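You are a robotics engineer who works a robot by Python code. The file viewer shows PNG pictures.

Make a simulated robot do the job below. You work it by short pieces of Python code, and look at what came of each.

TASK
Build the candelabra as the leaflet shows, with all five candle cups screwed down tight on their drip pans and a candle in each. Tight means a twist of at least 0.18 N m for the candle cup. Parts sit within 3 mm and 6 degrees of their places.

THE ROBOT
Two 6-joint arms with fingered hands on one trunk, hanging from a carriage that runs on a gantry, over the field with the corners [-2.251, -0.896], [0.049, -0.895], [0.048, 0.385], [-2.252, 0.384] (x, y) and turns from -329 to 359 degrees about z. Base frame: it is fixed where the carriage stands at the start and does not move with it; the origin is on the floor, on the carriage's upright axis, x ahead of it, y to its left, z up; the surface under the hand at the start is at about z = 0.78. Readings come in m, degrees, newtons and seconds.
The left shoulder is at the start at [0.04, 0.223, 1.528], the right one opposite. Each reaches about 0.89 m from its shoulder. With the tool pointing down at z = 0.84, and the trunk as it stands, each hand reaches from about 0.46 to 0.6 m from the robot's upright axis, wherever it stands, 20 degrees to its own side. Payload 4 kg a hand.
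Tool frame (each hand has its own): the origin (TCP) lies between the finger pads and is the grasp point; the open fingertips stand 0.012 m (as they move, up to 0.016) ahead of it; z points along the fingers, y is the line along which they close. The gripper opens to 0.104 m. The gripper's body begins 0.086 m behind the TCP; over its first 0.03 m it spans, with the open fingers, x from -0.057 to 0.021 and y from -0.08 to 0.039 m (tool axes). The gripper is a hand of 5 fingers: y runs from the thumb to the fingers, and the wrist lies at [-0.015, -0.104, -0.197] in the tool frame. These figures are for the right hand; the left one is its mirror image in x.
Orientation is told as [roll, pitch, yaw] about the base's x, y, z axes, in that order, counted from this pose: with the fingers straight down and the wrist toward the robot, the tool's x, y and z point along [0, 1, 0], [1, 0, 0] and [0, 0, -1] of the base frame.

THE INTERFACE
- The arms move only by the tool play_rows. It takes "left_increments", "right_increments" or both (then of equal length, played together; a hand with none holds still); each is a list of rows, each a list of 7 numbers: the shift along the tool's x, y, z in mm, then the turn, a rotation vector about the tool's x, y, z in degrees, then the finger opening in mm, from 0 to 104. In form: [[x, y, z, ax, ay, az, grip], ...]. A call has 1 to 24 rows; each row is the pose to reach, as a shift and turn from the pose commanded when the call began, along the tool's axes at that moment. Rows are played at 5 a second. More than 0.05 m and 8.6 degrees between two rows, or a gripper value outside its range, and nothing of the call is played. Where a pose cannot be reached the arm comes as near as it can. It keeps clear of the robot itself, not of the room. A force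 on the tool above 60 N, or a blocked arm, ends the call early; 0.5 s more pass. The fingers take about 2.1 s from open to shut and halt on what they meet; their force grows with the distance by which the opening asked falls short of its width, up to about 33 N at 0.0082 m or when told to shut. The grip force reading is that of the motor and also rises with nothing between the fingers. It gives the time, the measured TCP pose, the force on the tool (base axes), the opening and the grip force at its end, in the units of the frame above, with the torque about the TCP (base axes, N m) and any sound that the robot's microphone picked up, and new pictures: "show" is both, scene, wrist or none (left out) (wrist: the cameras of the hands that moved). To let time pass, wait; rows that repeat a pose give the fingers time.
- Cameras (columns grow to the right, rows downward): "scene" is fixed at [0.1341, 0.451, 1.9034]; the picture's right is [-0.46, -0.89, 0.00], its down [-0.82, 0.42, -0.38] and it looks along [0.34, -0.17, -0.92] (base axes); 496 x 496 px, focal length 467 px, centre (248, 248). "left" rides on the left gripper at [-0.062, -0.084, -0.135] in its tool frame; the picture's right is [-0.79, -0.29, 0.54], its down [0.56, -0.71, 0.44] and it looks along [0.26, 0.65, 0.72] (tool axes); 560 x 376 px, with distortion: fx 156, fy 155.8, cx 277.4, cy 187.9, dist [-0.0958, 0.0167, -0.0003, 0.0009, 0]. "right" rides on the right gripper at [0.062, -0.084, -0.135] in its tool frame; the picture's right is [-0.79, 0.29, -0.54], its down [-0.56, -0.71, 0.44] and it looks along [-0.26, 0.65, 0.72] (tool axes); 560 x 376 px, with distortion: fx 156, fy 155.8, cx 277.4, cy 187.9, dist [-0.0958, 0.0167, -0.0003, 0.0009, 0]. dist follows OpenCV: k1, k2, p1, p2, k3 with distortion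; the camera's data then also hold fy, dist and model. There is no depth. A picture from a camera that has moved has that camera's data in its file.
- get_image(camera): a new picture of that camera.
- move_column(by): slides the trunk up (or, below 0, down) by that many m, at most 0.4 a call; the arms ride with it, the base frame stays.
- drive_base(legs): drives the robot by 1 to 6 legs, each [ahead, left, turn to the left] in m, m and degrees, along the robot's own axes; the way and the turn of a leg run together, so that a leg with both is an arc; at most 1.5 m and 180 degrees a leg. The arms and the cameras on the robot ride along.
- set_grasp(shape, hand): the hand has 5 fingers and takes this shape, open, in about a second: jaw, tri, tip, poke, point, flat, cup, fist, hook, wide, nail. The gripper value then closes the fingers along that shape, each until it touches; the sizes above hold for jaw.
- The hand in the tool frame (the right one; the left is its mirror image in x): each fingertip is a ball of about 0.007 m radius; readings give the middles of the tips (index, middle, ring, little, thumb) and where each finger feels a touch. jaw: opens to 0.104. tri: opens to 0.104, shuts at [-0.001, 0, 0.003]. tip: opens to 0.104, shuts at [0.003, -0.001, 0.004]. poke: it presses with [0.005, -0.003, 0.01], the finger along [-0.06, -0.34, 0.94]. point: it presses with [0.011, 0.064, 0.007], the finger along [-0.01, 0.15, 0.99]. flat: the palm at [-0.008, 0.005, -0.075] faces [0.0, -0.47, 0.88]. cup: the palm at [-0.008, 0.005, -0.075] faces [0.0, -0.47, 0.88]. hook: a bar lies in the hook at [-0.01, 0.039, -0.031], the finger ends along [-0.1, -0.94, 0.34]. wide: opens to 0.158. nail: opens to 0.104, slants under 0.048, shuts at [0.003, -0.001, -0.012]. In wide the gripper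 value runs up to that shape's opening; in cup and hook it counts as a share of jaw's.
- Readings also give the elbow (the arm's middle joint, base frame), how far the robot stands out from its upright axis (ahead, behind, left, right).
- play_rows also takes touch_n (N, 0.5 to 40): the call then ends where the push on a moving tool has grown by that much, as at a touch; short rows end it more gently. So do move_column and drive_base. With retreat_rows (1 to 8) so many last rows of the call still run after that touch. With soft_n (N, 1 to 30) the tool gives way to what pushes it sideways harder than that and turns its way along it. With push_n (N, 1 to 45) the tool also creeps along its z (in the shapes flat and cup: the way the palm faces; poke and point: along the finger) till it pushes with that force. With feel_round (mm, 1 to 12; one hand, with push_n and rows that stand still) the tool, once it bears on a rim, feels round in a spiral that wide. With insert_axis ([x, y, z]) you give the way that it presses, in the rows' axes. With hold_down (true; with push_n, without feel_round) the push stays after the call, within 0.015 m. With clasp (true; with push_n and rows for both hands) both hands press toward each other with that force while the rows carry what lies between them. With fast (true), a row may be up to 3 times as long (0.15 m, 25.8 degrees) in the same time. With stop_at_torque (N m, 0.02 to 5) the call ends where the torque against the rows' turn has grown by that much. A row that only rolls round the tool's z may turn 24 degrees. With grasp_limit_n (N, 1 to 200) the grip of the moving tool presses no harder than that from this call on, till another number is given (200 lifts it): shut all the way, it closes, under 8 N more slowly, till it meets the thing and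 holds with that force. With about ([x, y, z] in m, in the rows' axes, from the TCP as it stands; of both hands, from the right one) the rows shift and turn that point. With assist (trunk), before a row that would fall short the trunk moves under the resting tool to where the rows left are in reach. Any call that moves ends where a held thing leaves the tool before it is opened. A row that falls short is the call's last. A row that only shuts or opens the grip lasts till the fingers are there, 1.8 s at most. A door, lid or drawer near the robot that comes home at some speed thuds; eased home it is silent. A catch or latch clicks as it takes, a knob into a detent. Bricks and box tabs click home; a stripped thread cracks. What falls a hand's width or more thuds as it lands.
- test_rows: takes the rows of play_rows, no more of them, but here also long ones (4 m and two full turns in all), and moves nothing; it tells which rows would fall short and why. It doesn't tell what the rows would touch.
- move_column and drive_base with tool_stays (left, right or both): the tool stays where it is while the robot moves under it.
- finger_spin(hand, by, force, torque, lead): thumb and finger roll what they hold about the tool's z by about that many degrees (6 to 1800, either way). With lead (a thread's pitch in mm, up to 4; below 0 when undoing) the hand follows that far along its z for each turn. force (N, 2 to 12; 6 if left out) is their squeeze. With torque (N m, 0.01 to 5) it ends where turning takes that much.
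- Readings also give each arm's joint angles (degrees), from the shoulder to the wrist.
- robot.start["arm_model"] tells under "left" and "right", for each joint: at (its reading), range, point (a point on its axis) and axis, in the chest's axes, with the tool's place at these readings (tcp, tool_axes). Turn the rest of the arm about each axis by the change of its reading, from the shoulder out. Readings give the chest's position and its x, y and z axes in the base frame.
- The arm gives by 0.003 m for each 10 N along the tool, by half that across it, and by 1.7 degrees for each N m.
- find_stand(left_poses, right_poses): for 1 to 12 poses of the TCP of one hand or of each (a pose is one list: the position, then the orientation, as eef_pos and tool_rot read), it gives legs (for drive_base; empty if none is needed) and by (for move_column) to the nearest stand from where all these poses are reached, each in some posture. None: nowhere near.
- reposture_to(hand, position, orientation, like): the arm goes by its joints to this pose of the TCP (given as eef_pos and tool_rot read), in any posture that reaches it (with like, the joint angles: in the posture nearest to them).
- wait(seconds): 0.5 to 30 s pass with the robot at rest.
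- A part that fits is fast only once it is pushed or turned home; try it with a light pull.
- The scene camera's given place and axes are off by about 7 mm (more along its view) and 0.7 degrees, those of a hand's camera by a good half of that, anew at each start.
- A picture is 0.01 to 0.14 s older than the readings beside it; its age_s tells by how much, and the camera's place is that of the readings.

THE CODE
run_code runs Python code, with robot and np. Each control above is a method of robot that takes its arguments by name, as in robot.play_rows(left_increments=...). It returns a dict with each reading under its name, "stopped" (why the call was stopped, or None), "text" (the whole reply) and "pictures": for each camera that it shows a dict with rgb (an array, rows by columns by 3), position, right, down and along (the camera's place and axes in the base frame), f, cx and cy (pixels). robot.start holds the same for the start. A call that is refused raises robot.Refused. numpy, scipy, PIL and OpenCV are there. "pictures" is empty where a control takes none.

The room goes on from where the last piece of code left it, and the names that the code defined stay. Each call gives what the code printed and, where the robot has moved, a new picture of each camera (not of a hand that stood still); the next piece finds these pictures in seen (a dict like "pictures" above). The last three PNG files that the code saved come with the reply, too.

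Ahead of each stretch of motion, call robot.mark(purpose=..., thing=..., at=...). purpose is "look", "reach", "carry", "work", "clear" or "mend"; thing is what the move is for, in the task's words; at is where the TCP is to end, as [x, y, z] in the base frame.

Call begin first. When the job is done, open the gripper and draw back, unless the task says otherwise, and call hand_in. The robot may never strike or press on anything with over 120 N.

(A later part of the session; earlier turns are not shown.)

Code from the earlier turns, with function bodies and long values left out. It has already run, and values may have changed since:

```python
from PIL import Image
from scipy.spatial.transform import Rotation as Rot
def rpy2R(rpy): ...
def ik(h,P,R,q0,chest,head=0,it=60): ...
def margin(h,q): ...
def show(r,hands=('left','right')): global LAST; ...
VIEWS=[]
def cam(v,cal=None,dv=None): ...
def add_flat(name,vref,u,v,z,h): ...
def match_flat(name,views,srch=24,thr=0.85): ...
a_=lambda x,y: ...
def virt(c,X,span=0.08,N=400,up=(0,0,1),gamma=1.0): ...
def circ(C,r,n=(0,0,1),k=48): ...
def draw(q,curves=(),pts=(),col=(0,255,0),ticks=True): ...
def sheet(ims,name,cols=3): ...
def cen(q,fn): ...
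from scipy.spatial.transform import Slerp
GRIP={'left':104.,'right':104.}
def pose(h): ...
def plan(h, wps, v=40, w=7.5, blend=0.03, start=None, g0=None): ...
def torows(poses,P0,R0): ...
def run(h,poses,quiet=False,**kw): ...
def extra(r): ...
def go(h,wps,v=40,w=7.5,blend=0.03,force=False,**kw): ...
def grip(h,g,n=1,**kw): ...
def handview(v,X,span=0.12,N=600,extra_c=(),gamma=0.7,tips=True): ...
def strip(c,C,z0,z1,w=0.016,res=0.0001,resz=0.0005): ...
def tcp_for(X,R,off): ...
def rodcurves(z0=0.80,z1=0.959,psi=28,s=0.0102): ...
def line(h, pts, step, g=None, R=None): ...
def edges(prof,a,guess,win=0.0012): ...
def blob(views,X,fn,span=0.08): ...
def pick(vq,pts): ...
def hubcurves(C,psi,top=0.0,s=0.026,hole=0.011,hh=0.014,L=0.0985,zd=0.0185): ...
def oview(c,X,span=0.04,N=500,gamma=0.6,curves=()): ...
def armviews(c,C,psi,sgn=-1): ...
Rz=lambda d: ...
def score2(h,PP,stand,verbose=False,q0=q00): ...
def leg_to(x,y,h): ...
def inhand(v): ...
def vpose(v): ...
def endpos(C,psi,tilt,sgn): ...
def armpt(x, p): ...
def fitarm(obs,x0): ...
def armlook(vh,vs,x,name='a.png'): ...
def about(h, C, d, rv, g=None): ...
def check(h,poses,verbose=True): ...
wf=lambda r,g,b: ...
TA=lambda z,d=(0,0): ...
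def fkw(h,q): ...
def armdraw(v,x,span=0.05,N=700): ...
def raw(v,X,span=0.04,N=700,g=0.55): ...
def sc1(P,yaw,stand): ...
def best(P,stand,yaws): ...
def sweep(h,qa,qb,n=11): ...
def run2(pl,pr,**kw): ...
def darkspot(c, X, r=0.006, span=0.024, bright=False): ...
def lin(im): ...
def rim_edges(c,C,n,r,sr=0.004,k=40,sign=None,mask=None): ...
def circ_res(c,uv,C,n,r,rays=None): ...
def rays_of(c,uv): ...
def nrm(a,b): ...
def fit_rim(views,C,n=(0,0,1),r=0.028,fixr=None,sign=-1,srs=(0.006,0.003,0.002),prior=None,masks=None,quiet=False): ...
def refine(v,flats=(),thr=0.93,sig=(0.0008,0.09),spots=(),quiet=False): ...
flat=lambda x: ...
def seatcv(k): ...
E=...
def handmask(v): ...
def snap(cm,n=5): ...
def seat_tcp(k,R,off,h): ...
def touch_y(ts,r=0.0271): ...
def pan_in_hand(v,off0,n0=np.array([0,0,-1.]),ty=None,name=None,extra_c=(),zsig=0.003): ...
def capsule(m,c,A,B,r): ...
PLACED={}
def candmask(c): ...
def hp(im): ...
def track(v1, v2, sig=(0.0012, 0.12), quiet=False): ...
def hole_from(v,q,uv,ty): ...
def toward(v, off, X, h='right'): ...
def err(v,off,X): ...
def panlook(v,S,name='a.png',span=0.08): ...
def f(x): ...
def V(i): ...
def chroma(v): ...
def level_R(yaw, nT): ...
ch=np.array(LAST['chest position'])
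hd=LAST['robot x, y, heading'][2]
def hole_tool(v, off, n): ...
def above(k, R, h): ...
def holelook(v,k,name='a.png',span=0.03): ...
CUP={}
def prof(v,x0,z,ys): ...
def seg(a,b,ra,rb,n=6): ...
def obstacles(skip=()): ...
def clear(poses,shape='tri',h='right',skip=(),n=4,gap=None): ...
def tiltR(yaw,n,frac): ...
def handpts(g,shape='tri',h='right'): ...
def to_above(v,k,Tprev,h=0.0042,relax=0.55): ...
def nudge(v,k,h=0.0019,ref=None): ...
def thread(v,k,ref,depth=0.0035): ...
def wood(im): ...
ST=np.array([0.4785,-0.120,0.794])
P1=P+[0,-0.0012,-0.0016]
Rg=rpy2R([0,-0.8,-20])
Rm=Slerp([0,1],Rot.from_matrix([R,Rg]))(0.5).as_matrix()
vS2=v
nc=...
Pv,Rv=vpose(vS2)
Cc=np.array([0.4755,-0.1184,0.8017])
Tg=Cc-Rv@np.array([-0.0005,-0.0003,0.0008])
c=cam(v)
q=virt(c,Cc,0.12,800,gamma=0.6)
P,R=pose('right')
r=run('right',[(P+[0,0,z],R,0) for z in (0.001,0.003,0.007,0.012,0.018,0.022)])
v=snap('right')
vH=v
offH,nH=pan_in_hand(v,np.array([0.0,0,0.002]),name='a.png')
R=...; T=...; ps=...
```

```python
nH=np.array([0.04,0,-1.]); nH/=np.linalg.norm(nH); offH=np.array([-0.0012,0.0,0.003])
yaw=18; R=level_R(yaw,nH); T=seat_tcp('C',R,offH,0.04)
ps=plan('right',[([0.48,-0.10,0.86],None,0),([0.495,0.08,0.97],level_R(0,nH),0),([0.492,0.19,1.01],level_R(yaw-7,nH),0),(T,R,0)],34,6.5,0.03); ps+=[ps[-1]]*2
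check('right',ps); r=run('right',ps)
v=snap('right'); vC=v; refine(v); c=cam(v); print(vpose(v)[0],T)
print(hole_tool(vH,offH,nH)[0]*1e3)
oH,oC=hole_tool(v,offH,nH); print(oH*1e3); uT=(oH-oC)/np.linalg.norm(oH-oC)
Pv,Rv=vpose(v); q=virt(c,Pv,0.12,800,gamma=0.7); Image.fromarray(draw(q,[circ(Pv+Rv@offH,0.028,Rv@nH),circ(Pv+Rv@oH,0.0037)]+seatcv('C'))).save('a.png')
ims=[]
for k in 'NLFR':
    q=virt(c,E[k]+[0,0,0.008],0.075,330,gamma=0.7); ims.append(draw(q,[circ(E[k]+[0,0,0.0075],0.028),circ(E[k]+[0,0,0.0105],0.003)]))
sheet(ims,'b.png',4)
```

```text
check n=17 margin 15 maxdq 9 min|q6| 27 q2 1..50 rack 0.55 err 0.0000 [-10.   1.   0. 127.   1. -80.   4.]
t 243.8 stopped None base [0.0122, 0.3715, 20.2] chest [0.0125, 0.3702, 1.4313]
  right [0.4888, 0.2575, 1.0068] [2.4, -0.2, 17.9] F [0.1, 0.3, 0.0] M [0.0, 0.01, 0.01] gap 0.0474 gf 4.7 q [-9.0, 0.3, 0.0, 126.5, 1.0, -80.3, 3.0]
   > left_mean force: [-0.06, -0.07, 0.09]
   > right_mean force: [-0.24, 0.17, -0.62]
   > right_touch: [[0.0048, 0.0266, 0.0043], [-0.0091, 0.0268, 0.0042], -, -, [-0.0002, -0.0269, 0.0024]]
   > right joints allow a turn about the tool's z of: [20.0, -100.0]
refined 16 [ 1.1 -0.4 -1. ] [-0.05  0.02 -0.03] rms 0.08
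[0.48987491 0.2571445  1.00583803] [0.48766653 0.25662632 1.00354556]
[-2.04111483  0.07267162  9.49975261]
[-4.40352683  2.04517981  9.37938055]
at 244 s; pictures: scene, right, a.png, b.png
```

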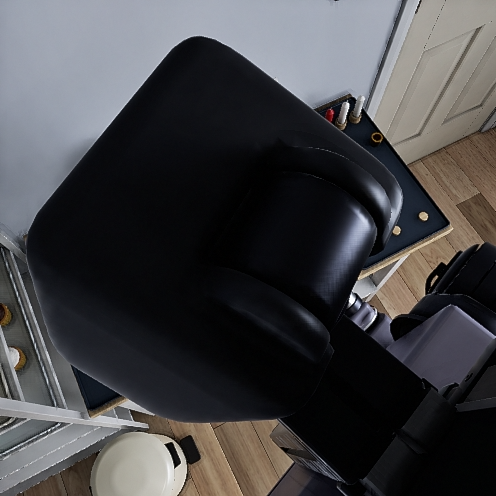

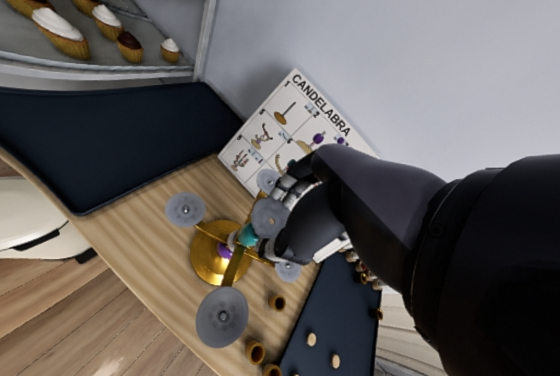

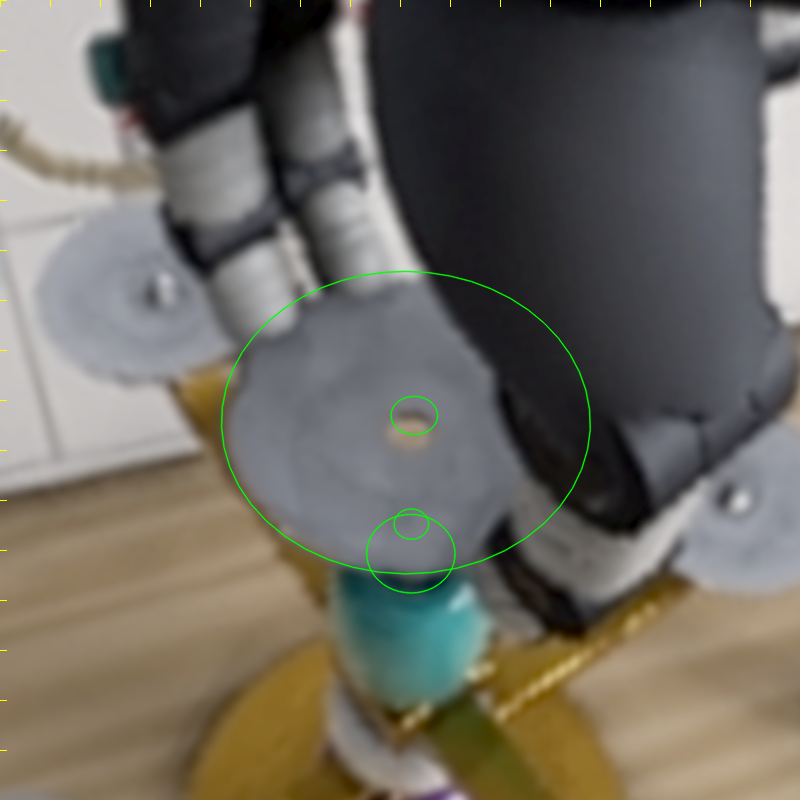

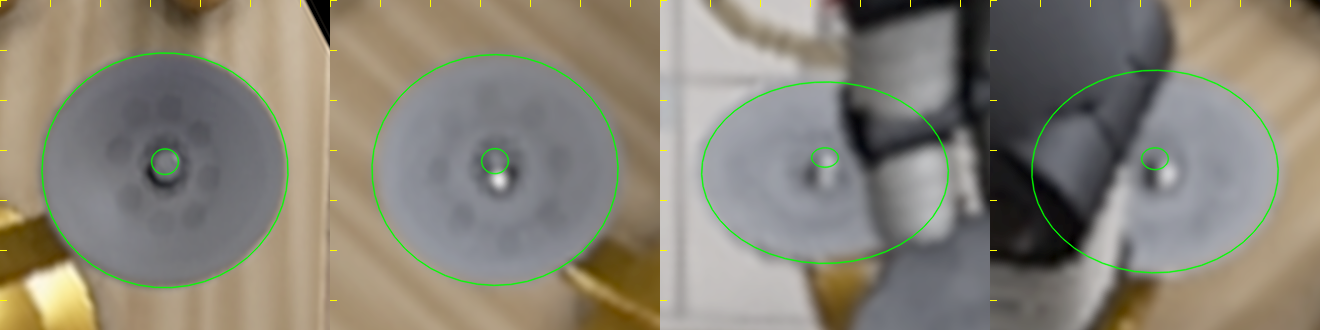

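```python
oH,oC=hole_tool(vH,offH,nH); oH=oH+[0.0002,0.0002,0]; uT=(oH-oC)/np.linalg.norm(oH-oC)
vC2,q=to_above(vC,'C',T,h=0.0045,relax=0.4)
```

```text
t 245.3 stopped None base [0.0122, 0.3715, 20.2] chest [0.0124, 0.3703, 1.4313]
  right [0.4853, 0.2584, 0.9843] [2.4, -0.2, 17.8] F [0.2, 0.2, 0.6] M [-0.01, -0.02, 0.0] gap 0.0474 gf 5.0 q [-10.9, -0.2, 0.0, 124.0, 0.7, -75.8, 2.7]
   > left_mean force: [-0.11, 0.11, 0.1]
   > right_mean force: [0.36, 0.15, -0.38]
   > right_touch: [[0.0065, 0.0267, 0.0036], [-0.0088, 0.0258, 0.0035], -, -, [0.0, -0.027, 0.0029]]
   > right joints allow a turn about the tool's z of: [20.0, -110.0]
track 4732 12752 [ 0.5 -1.  -0.6] [-0.02  0.04  0.02] +- [0.15 0.11 0.16] cost/n 0.322
error mm [ 1.53 -0.25 -1.34]
at 245 s; pictures: scene, right, a.png
```

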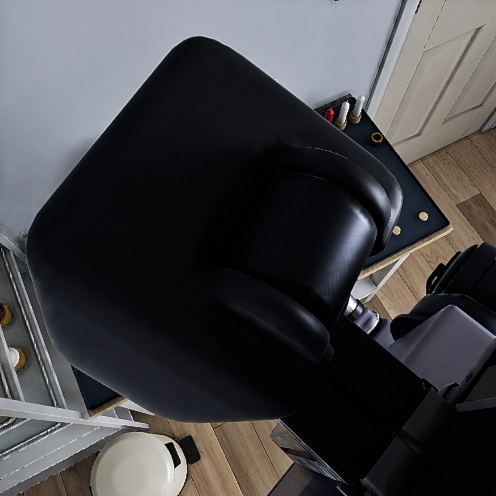

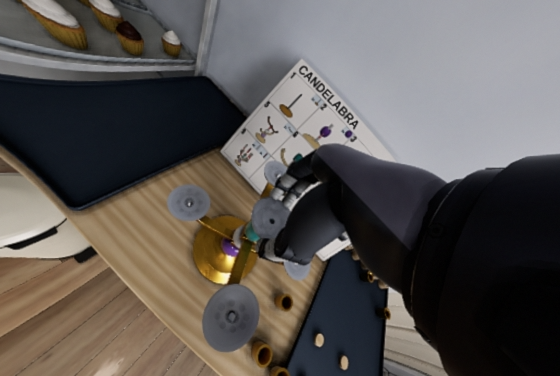

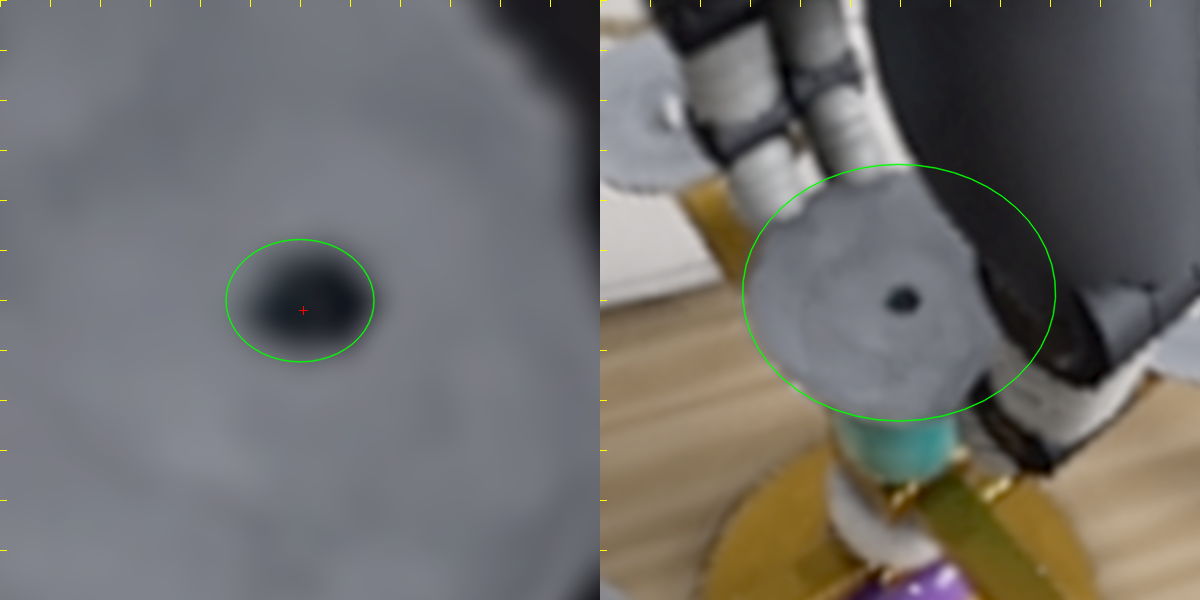

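```python
Pv,Rv=vpose(vC2); oH=oH+Rv.T@(q['right']*0.0004)
Ec=E['C'].copy(); E['C']=Ec+[-0.0004,0,0]
vC3,q=thread(vC2,'C',vC,depth=0.004); E['C']=Ec
```

```text
[ 1.1 -0.2 -3.2]
t 247.3 stopped None base [0.0122, 0.3715, 20.2] chest [0.0126, 0.3704, 1.4313]
  right [0.4865, 0.2567, 0.9763] [2.5, -0.2, 17.8] F [1.5, 1.8, 0.0] M [0.0, -0.03, -0.01] gap 0.0476 gf 5.4 q [-11.4, 0.4, 0.0, 122.9, 1.1, -74.2, 3.0]
   > left_mean force: [-0.14, -0.28, -0.31]
   > right_mean force: [1.15, 0.79, 0.29]
   > right_touch: [[0.0053, 0.0273, 0.0033], [-0.0081, 0.0258, 0.0036], -, -, [-0.0007, -0.0264, 0.0033]]
   > right joints allow a turn about the tool's z of: [20.0, -110.0]
track 4716 12687 [ 0.2 -0.9  0. ] [-0.07 -0.03  0.04] +- [0.16 0.1  0.16] cost/n 0.352
error mm [-0.25 -1.48 -4.26]
at 247 s; pictures: scene, right, a.png
```

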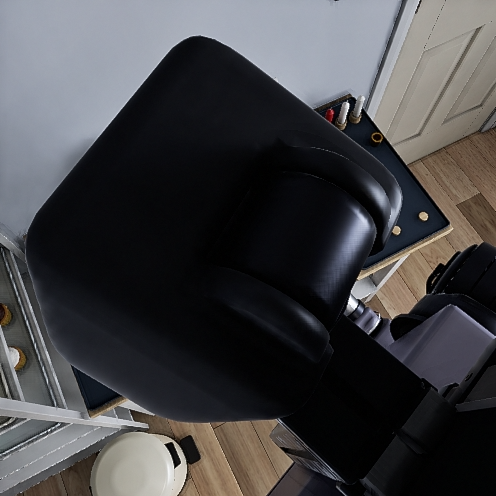

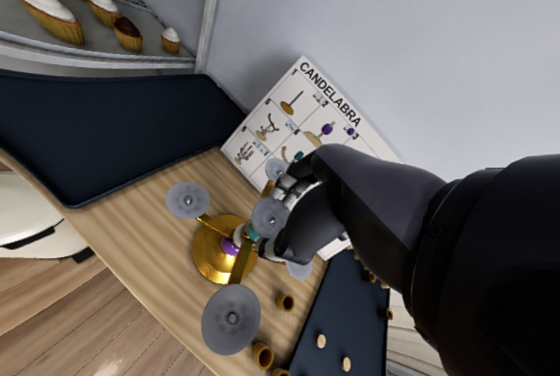

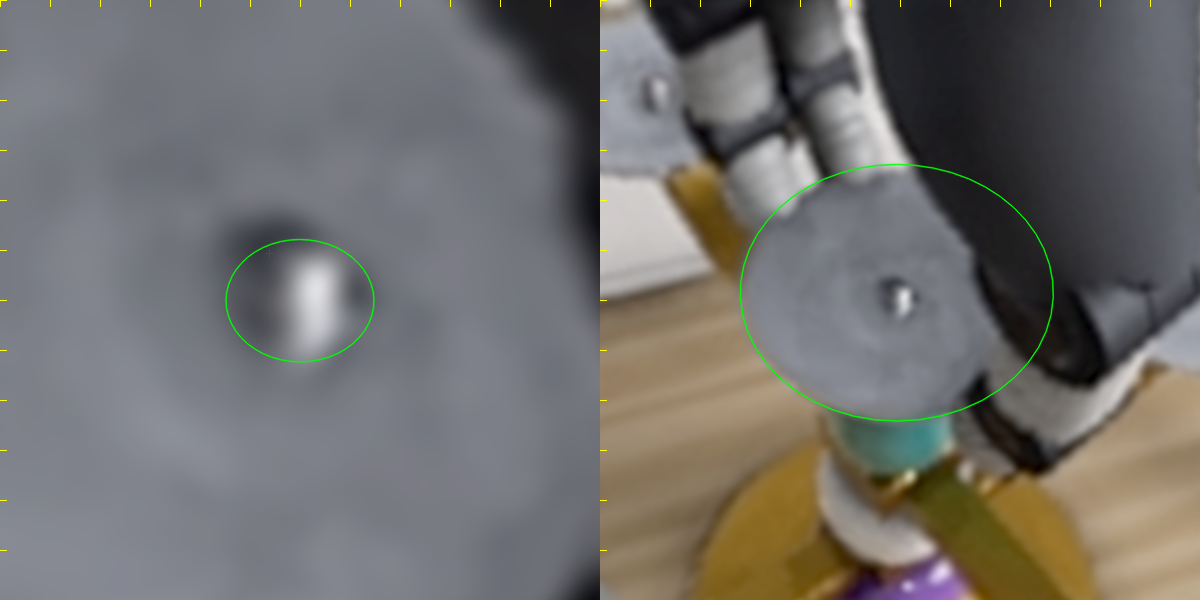

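```python
P,R=pose('right'); P1=P+[0.0006,0.0008,0]
r=run('right',[(P1-[0,0,z],R,0) for z in (0.001,0.0025,0.004)],touch_n=3)
robot.mark(purpose='clear',thing='fifth drip pan',at=[0.487,0.257,1.01])
P,R=pose('right')
ps=[(P,R,52),(P,R,57),(P,R,62),(P+[0,0,0.003],R,64),(P+[0,0,0.010],R,64),(P+[0,0,0.022],R,64),(P+[0,0,0.034],R,64),(P+[0,0,0.04],R,64)]
r=run('right',ps,grasp_limit_n=30)
PLACED['C']=0.008; HELD=[]
v=snap('right'); vC5=v; refine(v)
c=cam(v); ims=[]
for k in 'CNLFR':
    q=virt(c,E[k]+[0,0,0.008],0.075,400,gamma=0.7); ims.append(draw(q,[circ(E[k]+[0,0,0.0075],0.028),circ(E[k]+[0,0,0.0105],0.003)]))
sheet(ims,'a.png',3)
near=[x for x in VIEWS if x['cam']=='right' and x['id']>=82]
print([(x['id'],np.round(x['tcp'],2).tolist()) for x in near])
```

```text
t 248.3 stopped None base [0.0121, 0.3715, 20.2] chest [0.0125, 0.3703, 1.4313]
  right [0.4873, 0.2574, 0.9732] [2.4, -0.3, 17.8] F [-0.3, 0.5, 0.7] M [-0.01, -0.03, 0.01] gap 0.0476 gf 5.4 q [-11.3, 0.1, 0.0, 122.1, 0.9, -73.5, 2.8]
   > right_touch: [[0.0063, 0.0252, 0.0038], [-0.0091, 0.0256, 0.0037], -, -, [-0.0003, -0.028, 0.0024]]
   > right joints allow a turn about the tool's z of: [20.0, -110.0]
t 251.1 stopped None base [0.0122, 0.3715, 20.2] chest [0.0125, 0.3704, 1.4313]
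  right [0.4873, 0.2568, 1.0134] [2.4, -0.3, 17.8] F [-0.1, 0.1, -0.1] M [-0.01, -0.01, 0.0] gap 0.0637 gf 0.1 q [-9.0, 0.0, 0.0, 127.8, 0.8, -81.5, 2.8]
   > right joints allow a turn about the tool's z of: [20.0, -100.0]
refined 16 [ 0.2  0.6 -1.5] [-0.    0.05  0.02] rms 0.12
[(82, [0.48, -0.09, 0.83]), (83, [0.48, -0.09, 0.8]), (84, [0.48, -0.09, 0.8]), (85, [0.48, -0.09, 0.82]), (86, [0.52, 0.16, 0.94]), (87, [0.51, 0.16, 0.91]), (88, [0.52, 0.16, 0.91]), (89, [0.52, 0.16, 0.91]), (90, [0.52, 0.16, 0.94]), (91, [0.49, 0.04, 0.82]), (92, [0.48, 0.04, 0.8]), (93, [0.48, 0.03, 0.8]), (94, [0.48, 0.03, 0.81]), (95, [0.58, 0.29, 1.0]), (96, [0.57, 0.29, 0.96]), (97, [0.58, 0.29, 0.95]), (98, [0.58, 0.29, 0.99]), (99, [0.42, -0.19, 0.82]), (100, [0.42, -0.19, 0.8]), (101, [0.42, -0.19, 0.8]), (102, [0.42, -0.19, 0.81]), (103, [0.4, 0.21, 0.98]), (104, [0.39, 0.22, 0.96]), (105, [0.39, 0.22, 0.96]), (106, [0.4, 0.22, 0.96]), (107, [0.4, 0.22, 0.95]), (108, [0.4, 0.22, 0.99]), (109, [0.57, -0.15, 0.82]), (110, [0.57, -0.15, 0.8]), (111, [0.57, -0.15, 0.8]), (112, [0.57, -0.15, 0.81]), (113, [0.57, -0.15, 0.81]), (114, [0.49, -0.12, 0.81]), (115, [0.48, -0.12, 0.81]), (116, [0.47, -0.12, 0.8]), (117, [0.47, -0.12, 0.83]), (118, [0.49, 0.26, 1.01]), (119, [0.49, 0.26, 0.98]), (120, [0.49, 0.26, 0.98]), (121, [0.49, 0.26, 1.01])]
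at 251 s; pictures: scene, right, a.png
```

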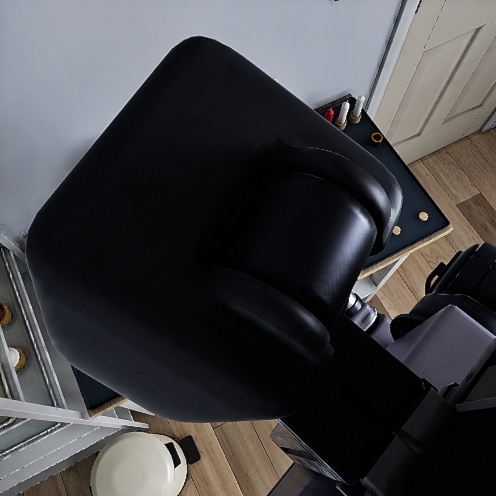

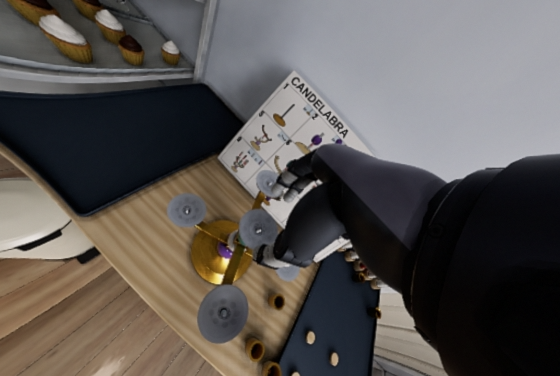

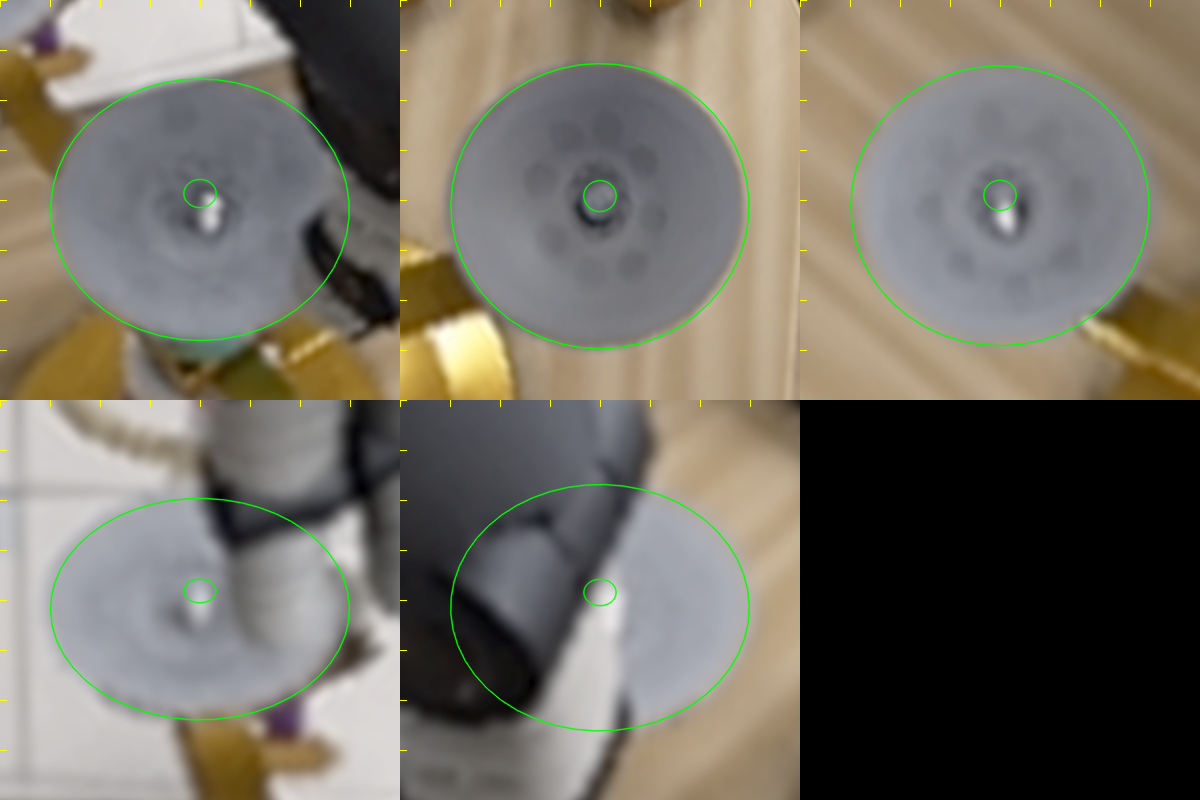

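```python
refine(V(94),flats=('st1','st2'),spots=('pan3',))
def fit_cup(ids,C,r=0.0115,sign=+1):
    return fit_rim([V(i) for i in ids],C,r=r,srs=(0.003,0.002,0.0015),sign=sign,prior=lambda x:[x[3]/0.002,x[4]/0.002])
res={}
res[0]=fit_cup([82,83,86,90,91,92,94],CUP[0])
res[1]=fit_cup([86,90,91,92,94,118,121],CUP[1])
res[2]=fit_cup([82,85,91,92,94,103],CUP[2])
ims=[]
for i in range(3):
    C=res[i][0]
    for k in (91,92,94 if i else 82):
        q=virt(cam(V(k)),C-[0,0,0.014],0.06,430,gamma=0.6); ims.append(draw(q,[circ(C,res[i][2]),circ(C,0.0155),circ(np.r_[C[:2],0.781],0.013)]))
sheet(ims,'a.png',3)
```

```text
refined 8 [-0.7 -0.3 -0.1] [-0.07  0.06 -0.  ] rms 0.21
C [0.4829 0.096  0.8123] tilt 0.0 to az 35 r 0.0120 [33, 30, 40, 40, 35, 37, 40] med 0.62
C [0.3922 0.0861 0.8111] tilt 0.1 to az -171 r 0.0119 [40, 40, 40, 40, 39, 40, 40] med 0.55
C [0.3794 0.0363 0.8139] tilt 12.0 to az 90 r 0.0119 [33, 23, 40, 40, 40, 39] med 0.67
at 251 s; pictures: a.png
```

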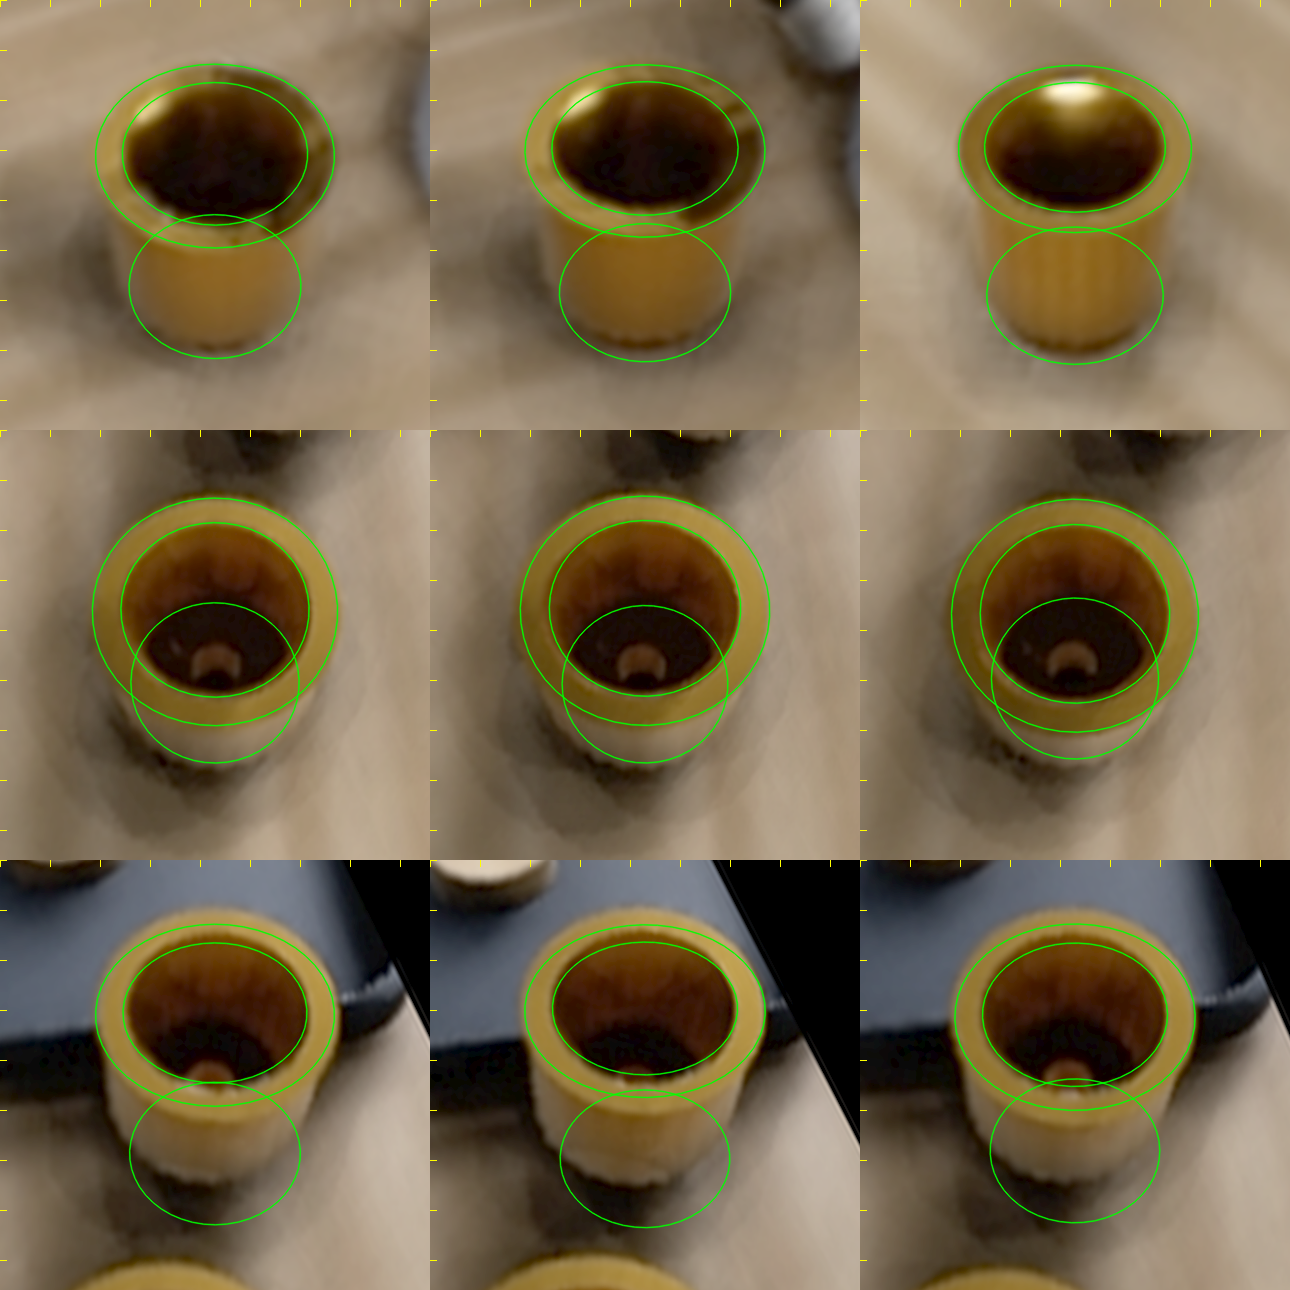

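```python
CUP[0]=np.array([0.4829,0.0962,0.8112]); CUP[1]=np.array([0.3922,0.0861,0.8111])
C2c,n2c,r2c=fit_rim([V(i) for i in [82,85,91,92,94,103]],res[2][0],res[2][1],r=0.012,srs=(0.002,0.0015),sign=1); CUP[2]=C2c
qn=np.array([-20,25,0,95,10,-50,20.])
for i in (0,1,2):
    print('cup',i)
    for yaw in (-30,-15,0,10,20,30,45):
        R=rpy2R([0,0,yaw]); T=CUP[i]-[0,0,0.008]-R@np.array([0.003,0,0])
        qq,e=ik('right',T,R,qn,ch,hd); print(yaw,np.round(qq),end=' '); clear([(T,R,45),(T+[0,0,0.03],R,45),(T+[0,0,0.06],R,45)],shape='tip',skip=('c%d'%i,),n=3)
```

```text
C [0.3794 0.0362 0.8138] tilt 12.1 to az 98 r 0.0120 [35, 26, 40, 40, 40, 39] med 0.61
cup 0
-30 [-16.  11.   0.  86. -25. -50.  68.] clear: ['panN -14 @0 [66, -94, -146]', 'armN 6 @0 [66, -94, -146]', 'panC 24 @1 [66, -94, -146]']
-15 [-19.  15.   0.  88. -16. -42.  53.] clear: ['panN -17 @0 [66, -94, -146]', 'armN 4 @0 [66, -94, -146]', 'panR 24 @0 [10, 22, -90]']
0 [-20.  18.   0.  90.  -2. -36.  33.] clear: ['panN 4 @0 [66, -94, -146]', 'panR 19 @0 [10, 22, -90]', 'armN 23 @0 [66, -94, -146]']
10 [-21.  21.   0.  91.  10. -34.  18.] clear: ['panR 15 @1 [10, 34, -57]', 'panN 22 @0 [66, -94, -146]', 'c1 24 @0 [0, -46, -30]']
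20 [-21.  24.   0.  91.  23. -34.   1.] clear: ['panR 9 @2 [10, 41, -35]', 'armR 25 @1 [10, 38, -46]', 'c1 27 @0 [0, -46, -30]']
30 [-20.  28.   0.  91.  37. -35. -15.] clear: ['panR 4 @2 [10, 41, -35]', 'armR 19 @1 [10, 41, -35]', 'c1 31 @0 [0, -46, -30]']
45 [-17.  32.   0.  89.  55. -40. -39.] clear: ['panR -1 @2 [10, 41, -35]', 'armR 14 @1 [10, 41, -35]', 'c1 40 @0 [0, -46, -30]']
cup 1
-30 [-31.  10.   0.  95. -31. -47.  75.] clear: ['panN 6 @0 [66, -94, -146]', 'c2 16 @0 [-46, 28, -45]', 'armN 25 @0 [66, -94, -146]']
-15 [-33.  13.   0.  96. -24. -38.  61.] clear: ['c2 22 @0 [-46, 28, -45]', 'c0 33 @0 [9, 37, -19]', 'panN 35 @0 [66, -94, -146]']
0 [-35.  18.   0.  97. -11. -30.  42.] clear: ['c2 25 @0 [0, -33, -4]', 'c0 32 @0 [9, 37, -19]', 'trayrim 46 @0 [-46, 28, -45]']
10 [-35.  20.   0.  98.   1. -28.  27.] clear: ['c2 19 @0 [0, -33, -4]', 'c0 33 @0 [9, 37, -19]', 'trayrim 48 @0 [-46, 28, -45]']
20 [-35.  24.   0. 100.  16. -27.   9.] clear: ['c2 13 @0 [0, -36, -10]', 'c0 36 @0 [9, 37, -19]', 'trayrim 45 @0 [0, -36, -10]']
30 [-35.  28.   0. 101.  31. -27.  -9.] clear: ['c2 7 @0 [0, -36, -10]', 'trayrim 40 @0 [0, -36, -10]', 'c0 41 @0 [9, 37, -19]']
45 [-34.  34.   0. 100.  52. -31. -34.] clear: ['c2 -2 @0 [0, -36, -10]', 'trayrim 34 @0 [0, -36, -10]', 'c0 34 @0 [-46, 28, -45]']
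cup 2
-30 [-36.  18.   0.  96. -27. -44.  80.] clear: ['trayrim 4 @0 [8, 30, 4]', 'c1 30 @0 [0, -33, -4]', 'panN 49 @0 [66, -94, -146]']
-15 [-38.  21.   0.  95. -22. -33.  69.] clear: ['trayrim 9 @0 [8, 30, 4]', 'c1 31 @0 [8, 30, 4]', 'c0 69 @0 [9, 37, -19]']
0 [-40.  25.   0.  95. -11. -24.  51.] clear: ['trayrim 10 @0 [0, -30, 3]', 'c1 23 @0 [8, 30, 4]', 'c0 63 @0 [10, 39, -27]']
10 [-40.  28.   0.  96.   2. -21.  34.] clear: ['trayrim 6 @0 [0, -30, 3]', 'c1 18 @0 [8, 30, 4]', 'c0 60 @0 [10, 39, -27]']
20 [-41.  32.   0.  98.  19. -19.  13.] clear: ['trayrim 3 @0 [0, -30, 3]', 'c1 13 @0 [8, 32, -4]', 'c0 59 @0 [10, 39, -27]']
30 [-41.  36.   0.  99.  38. -20.  -9.] clear: ['trayrim 1 @0 [0, -30, 3]', 'c1 7 @0 [8, 32, -4]', 'c0 60 @0 [10, 39, -27]']
45 [-39.  42.   0.  98.  65. -24. -40.] clear: ['c1 0 @0 [8, 32, -4]', 'trayrim 1 @0 [0, -30, 3]', 'c0 64 @0 [10, 39, -27]']
at 251 s; pictures: none, as the robot has not moved
```

```python
CUPON={k:1 for k in E}
for k in 'RLFNC':
    out=[]; qq=np.array([-10,15,0,115,15,-70,0.])
    for yaw in range(-40,141,15):
        R=rpy2R([0,0,yaw]); T=E[k]+[0,0,0.03]-R@np.array([0.003,0,0])
        q1,e=ik('right',T,R,np.array([-10,10+yaw*0.3,0,115,yaw*0.6,-70,10-yaw*0.6]),ch,hd)
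        O=obstacles(('cup'+k,'pan'+k,'arm'+k)+(('stem',) if k=='C' else ())); S=handpts(40,'tip'); W=T+S[:,:3]@R.T
        d=min((np.linalg.norm(W[:,None]-o[None,:,:3],axis=2)-S[:,3:]-o[None,:,3]).min() for o in O.values())
        out.append('%d:q2=%.0f,m=%.0f,c=%.0f%s'%(yaw,q1[1],margin('right',q1),d*1e3,'' if e<1e-3 else 'X'))
    print(k,' '.join(out))
CUPON={}
```

```text
R -40:q2=2,m=25,c=24 -25:q2=6,m=29,c=34 -10:q2=11,m=34,c=45 5:q2=17,m=34,c=55 20:q2=23,m=33,c=58 35:q2=29,m=34,c=49 50:q2=34,m=36,c=41 65:q2=37,m=40,c=32 80:q2=37,m=43,c=27 95:q2=35,m=32,c=24 110:q2=32,m=20,c=26 125:q2=28,m=9,c=28 140:q2=24,m=0,c=17X
L -40:q2=-23,m=0,c=17X -25:q2=-23,m=0,c=7X -10:q2=-23,m=0,c=3X 5:q2=-23,m=0,c=9X 20:q2=-21,m=2,c=14 35:q2=-15,m=8,c=17 50:q2=-9,m=14,c=20 65:q2=-4,m=19,c=11 80:q2=-1,m=22,c=10 95:q2=1,m=20,c=13 110:q2=1,m=12,c=13 125:q2=-0,m=4,c=17 140:q2=-3,m=0,c=25X
F -40:q2=-13,m=10,c=41 -25:q2=-12,m=11,c=38 -10:q2=-9,m=14,c=31 5:q2=-5,m=18,c=26 20:q2=0,m=23,c=25 35:q2=6,m=29,c=28 50:q2=10,m=33,c=34 65:q2=14,m=33,c=42 80:q2=15,m=27,c=51 95:q2=15,m=19,c=61 110:q2=14,m=11,c=63 125:q2=12,m=3,c=55 140:q2=9,m=0,c=47X
N -40:q2=-23,m=0,c=48X -25:q2=-20,m=3,c=41 -10:q2=-15,m=8,c=35 5:q2=-7,m=12,c=32 20:q2=3,m=10,c=32 35:q2=13,m=10,c=36 50:q2=23,m=10,c=35 65:q2=31,m=12,c=25 80:q2=36,m=14,c=20 95:q2=36,m=18,c=23 110:q2=33,m=21,c=31 125:q2=28,m=10,c=37 140:q2=22,m=0,c=41X
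C -40:q2=-19,m=4,c=63 -25:q2=-17,m=6,c=57 -10:q2=-13,m=10,c=52 5:q2=-6,m=17,c=48 20:q2=1,m=19,c=47 35:q2=9,m=19,c=49 50:q2=17,m=20,c=54 65:q2=23,m=22,c=59 80:q2=25,m=26,c=57 95:q2=25,m=21,c=58 110:q2=23,m=10,c=64 125:q2=19,m=0,c=69X 140:q2=16,m=0,c=63X
at 251 s; pictures: none, as the robot has not moved
```

```python
Rg=rpy2R([0,0,8]); OT=np.array([0.003,-0.0005,0]); Tg=CUP[0]-[0,0,0.0075]-Rg@OT; Th=Tg+[0,0,0.027]
robot.mark(purpose='reach',thing='first candle cup',at=Tg.round(4).tolist())
r=robot.set_grasp(shape='tip',hand='right'); show(r,('right',)); extra(r); GRIP['right']=r['right_finger_gap']*1000
ps=plan('right',[([0.485,0.16,1.015],[0,0,14],80),([0.476,0.075,0.96],[0,0,9],58),([0.478,0.082,0.875],Rg,48),(Th,Rg,46)],34,6,0.025); ps+=[ps[-1]]*2
clear(ps,shape='tip',n=5); print(check('right',ps))
```

```text
t 252.0 stopped None base [0.0122, 0.3715, 20.2] chest [0.0125, 0.3703, 1.4313]
  right [0.4871, 0.2567, 1.0134] [2.4, -0.2, 17.8] F [-0.4, 0.6, -0.4] M [0.0, 0.02, 0.03] gap 0.0961 gf 0.1 q [-9.0, 0.0, 0.0, 127.8, 0.8, -81.6, 2.8]
clear: ['c0 14 @11 [0, -30, 3]', 'panR 16 @11 [10, 34, -57]', 'panN 28 @11 [66, -94, -146]', 'armR 32 @11 [10, 38, -46]', 'c1 40 @11 [0, -36, -10]']
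check n=14 margin 13 maxdq 10 min|q6| 38 q2 4..46 rack 0.56 err 0.0000 [-23.  23.   0.  97.   8. -38.  24.]
True
at 252 s; pictures: scene, right
```

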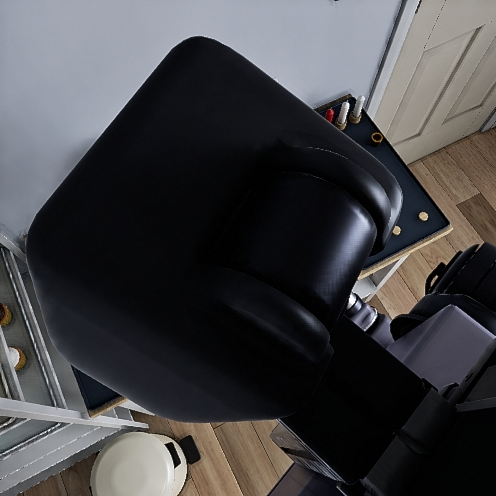

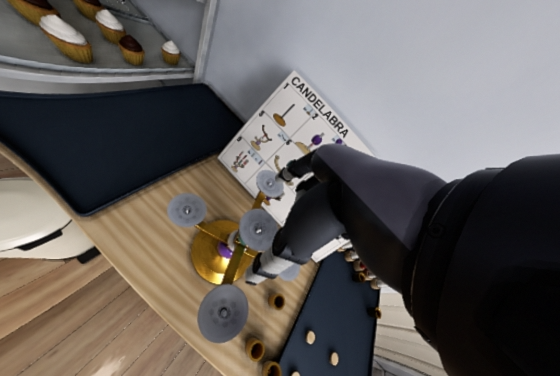

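```python
r=run('right',ps); print(r['right_fingertips'])
v=snap('right'); vK=v; refine(v,flats=('st1','st2'))
c=cam(v); Pv,Rv=vpose(v); print(Pv,Th)
def cupcv(C,n=np.array([0,0,1.])): return [circ(C,0.012,n),circ(C,0.0157,n),circ(C-0.030*n,0.0135,n)]
q=virt(c,CUP[0]-[0,0,0.005],0.12,800,gamma=0.7); Image.fromarray(draw(q,cupcv(CUP[0]))).save('a.png')
```

```text
t 257.2 stopped None base [0.0122, 0.3715, 20.2] chest [0.0125, 0.3703, 1.4313]
  right [0.4856, 0.0939, 0.8313] [-0.1, 0.0, 8.1] F [0.1, -0.1, -0.2] M [0.02, 0.03, -0.01] gap 0.0456 gf 0.1 q [-21.9, 22.5, 0.0, 96.5, 8.0, -38.8, 21.9]
   > left_mean force: [0.41, -0.42, -0.02]
   > right_mean force: [0.33, 0.08, -0.27]
   > right joints allow a turn about the tool's z of: [160.0, -170.0]
[[0.0073, 0.0289, 0.0046], [-0.011, -0.0042, -0.0468], [-0.0263, -0.0061, -0.0542], [-0.0412, -0.0099, -0.0609], [0.0004, -0.0307, 0.0029]]
refined 19 [ 0.1 -0.1 -1. ] [-0.    0.11  0.04] rms 0.13
[0.48573152 0.09384891 0.83029354] [0.48381265 0.09329878 0.8307    ]
at 257 s; pictures: scene, right, a.png
```

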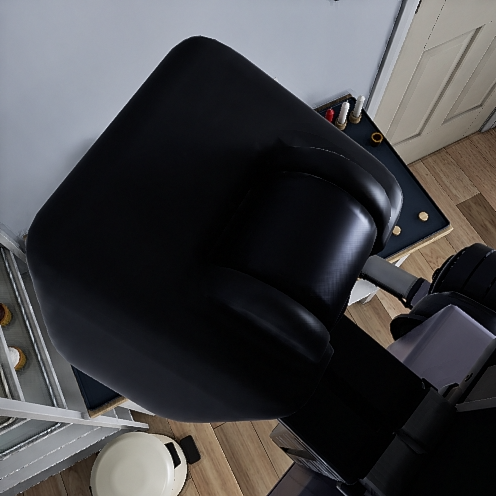

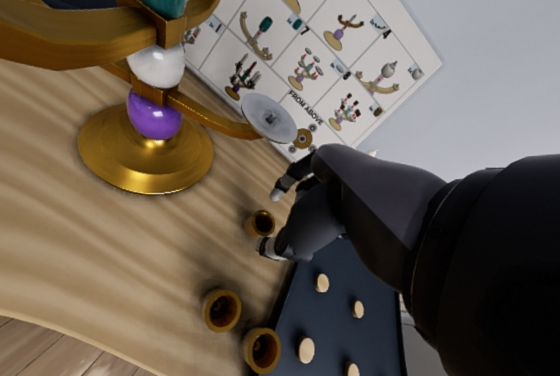

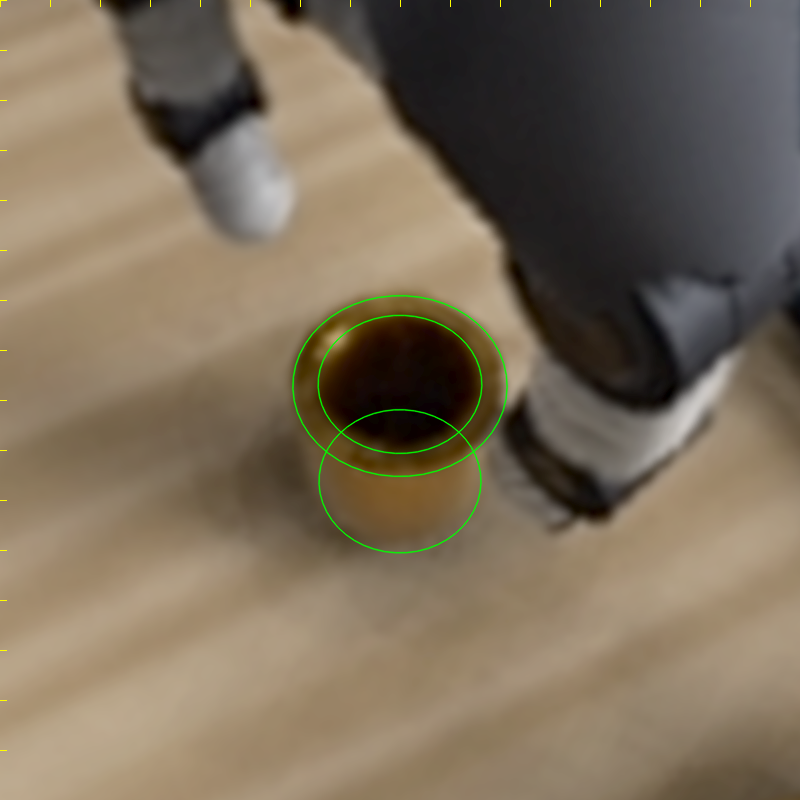

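```python
P,R=pose('right'); T=P+(Tg-Th)+0.6*(Th-Pv)
ps=plan('right',[(T+[0,0,0.008],Rg,46),(T,Rg,40)],9,5,0.004); ps+=[(T,Rg,38),(T,Rg,38)]
r=run('right',ps,touch_n=3); print(r['right_fingertips'])
v=snap('right'); vK2=v; track(vK,v); Pv,Rv=vpose(v); print('err',np.round((Pv-Tg)*1e3,1),'cup top in tool',np.round(Rv.T@(CUP[0]-Pv)*1e3,1))
c=cam(v); q=virt(c,CUP[0]-[0,0,0.008],0.08,800,gamma=0.6); Image.fromarray(draw(q,cupcv(CUP[0]))).save('a.png')
```

```text
t 259.4 stopped None base [0.0122, 0.3715, 20.2] chest [0.0125, 0.3703, 1.4313]
  right [0.4802, 0.0948, 0.8046] [-0.2, 0.0, 8.1] F [0.0, -0.3, -0.1] M [-0.01, -0.03, -0.03] gap 0.0376 gf 0.0 q [-20.5, 20.2, 0.0, 91.1, 7.3, -34.9, 20.0]
   > left_mean force: [-0.4, 0.16, 0.07]
   > right_mean force: [0.06, -0.03, -0.2]
   > right joints allow a turn about the tool's z of: [160.0, -170.0]
[[0.0075, 0.025, 0.0038], [-0.011, -0.0042, -0.0468], [-0.0263, -0.0061, -0.0542], [-0.0419, -0.0098, -0.0628], [-0.0003, -0.0272, 0.0029]]
track 10604 25551 [ 1.  -0.3 -0.5] [0.05 0.15 0.02] +- [0.02 0.03 0.04] cost/n 0.279
err [-2.6  1.2  0.4] cup top in tool [ 1.4  1.9 -7.1]
at 259 s; pictures: scene, right, a.png
```

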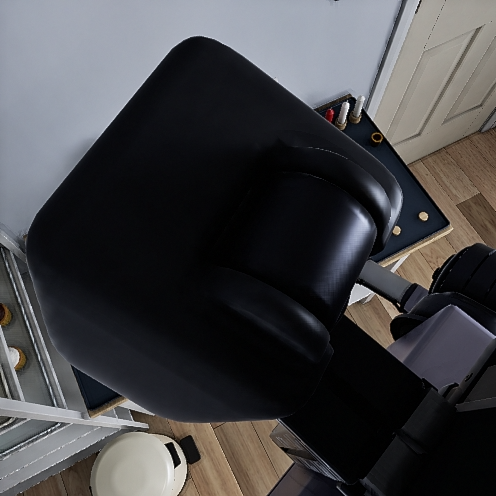

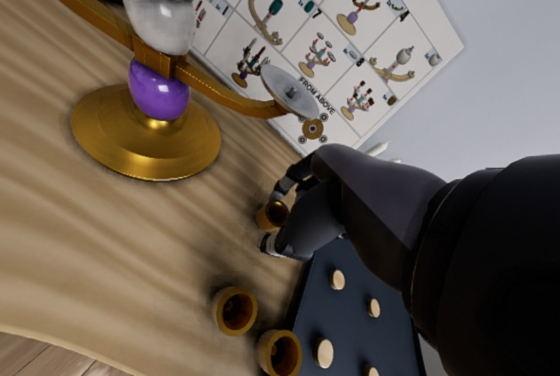

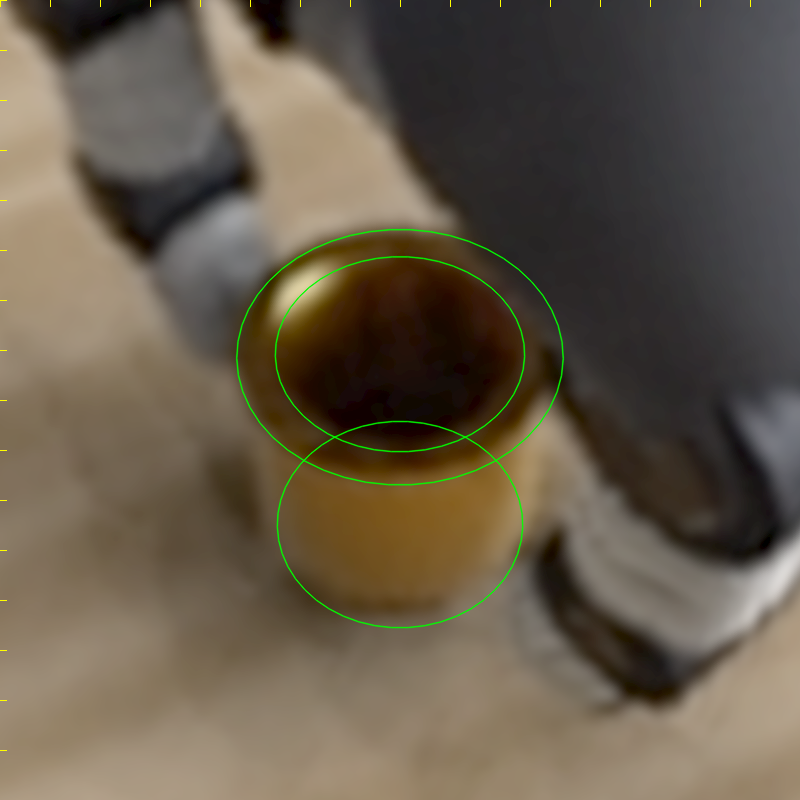

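```python
P,R=pose('right'); T=P+R@np.array([-0.0021,0.0028,0.0003])
r=run('right',[(T,R,37),(T,R,35),(T,R,33)]+[(T,R,0)]*4,grasp_limit_n=10); print(r['right_fingertips'])
v=snap('right'); vK3=v; track(vK,v); Pv,Rv=vpose(v); print('cup top in tool',np.round(Rv.T@(CUP[0]-Pv)*1e3,1))
c=cam(v); q=virt(c,CUP[0]-[0,0,0.008],0.08,800,gamma=0.6); Image.fromarray(draw(q,cupcv(CUP[0]))).save('a.png')
```

```text
t 261.6 stopped None base [0.0122, 0.3715, 20.2] chest [0.0125, 0.3703, 1.4313]
  right [0.4851, 0.092, 0.8034] [-0.2, 0.0, 8.1] F [-0.2, 0.0, 0.8] M [-0.03, -0.01, -0.01] gap 0.0229 gf 9.9 q [-19.8, 20.5, 0.0, 90.3, 8.0, -34.7, 19.6]
   > left_mean force: [0.05, 0.02, -0.14]
   > right_mean force: [0.08, 0.02, 0.03]
   > right_touch: [[0.0065, 0.0125, 0.0044], -, -, -, [0.0005, -0.0154, 0.0033]]
   > right joints allow a turn about the tool's z of: [170.0, -170.0]
[[0.0068, 0.0173, 0.0043], [-0.0098, -0.0039, -0.0558], [-0.0277, -0.0057, -0.0635], [-0.0418, -0.0094, -0.0682], [-0.0011, -0.0202, 0.0028]]
track 10140 20846 [ 0.4  0.2 -0.1] [0.06 0.13 0.02] +- [0.03 0.05 0.05] cost/n 0.222
cup top in tool [ 4.3 -2.  -7.9]
at 262 s; pictures: scene, right, a.png
```

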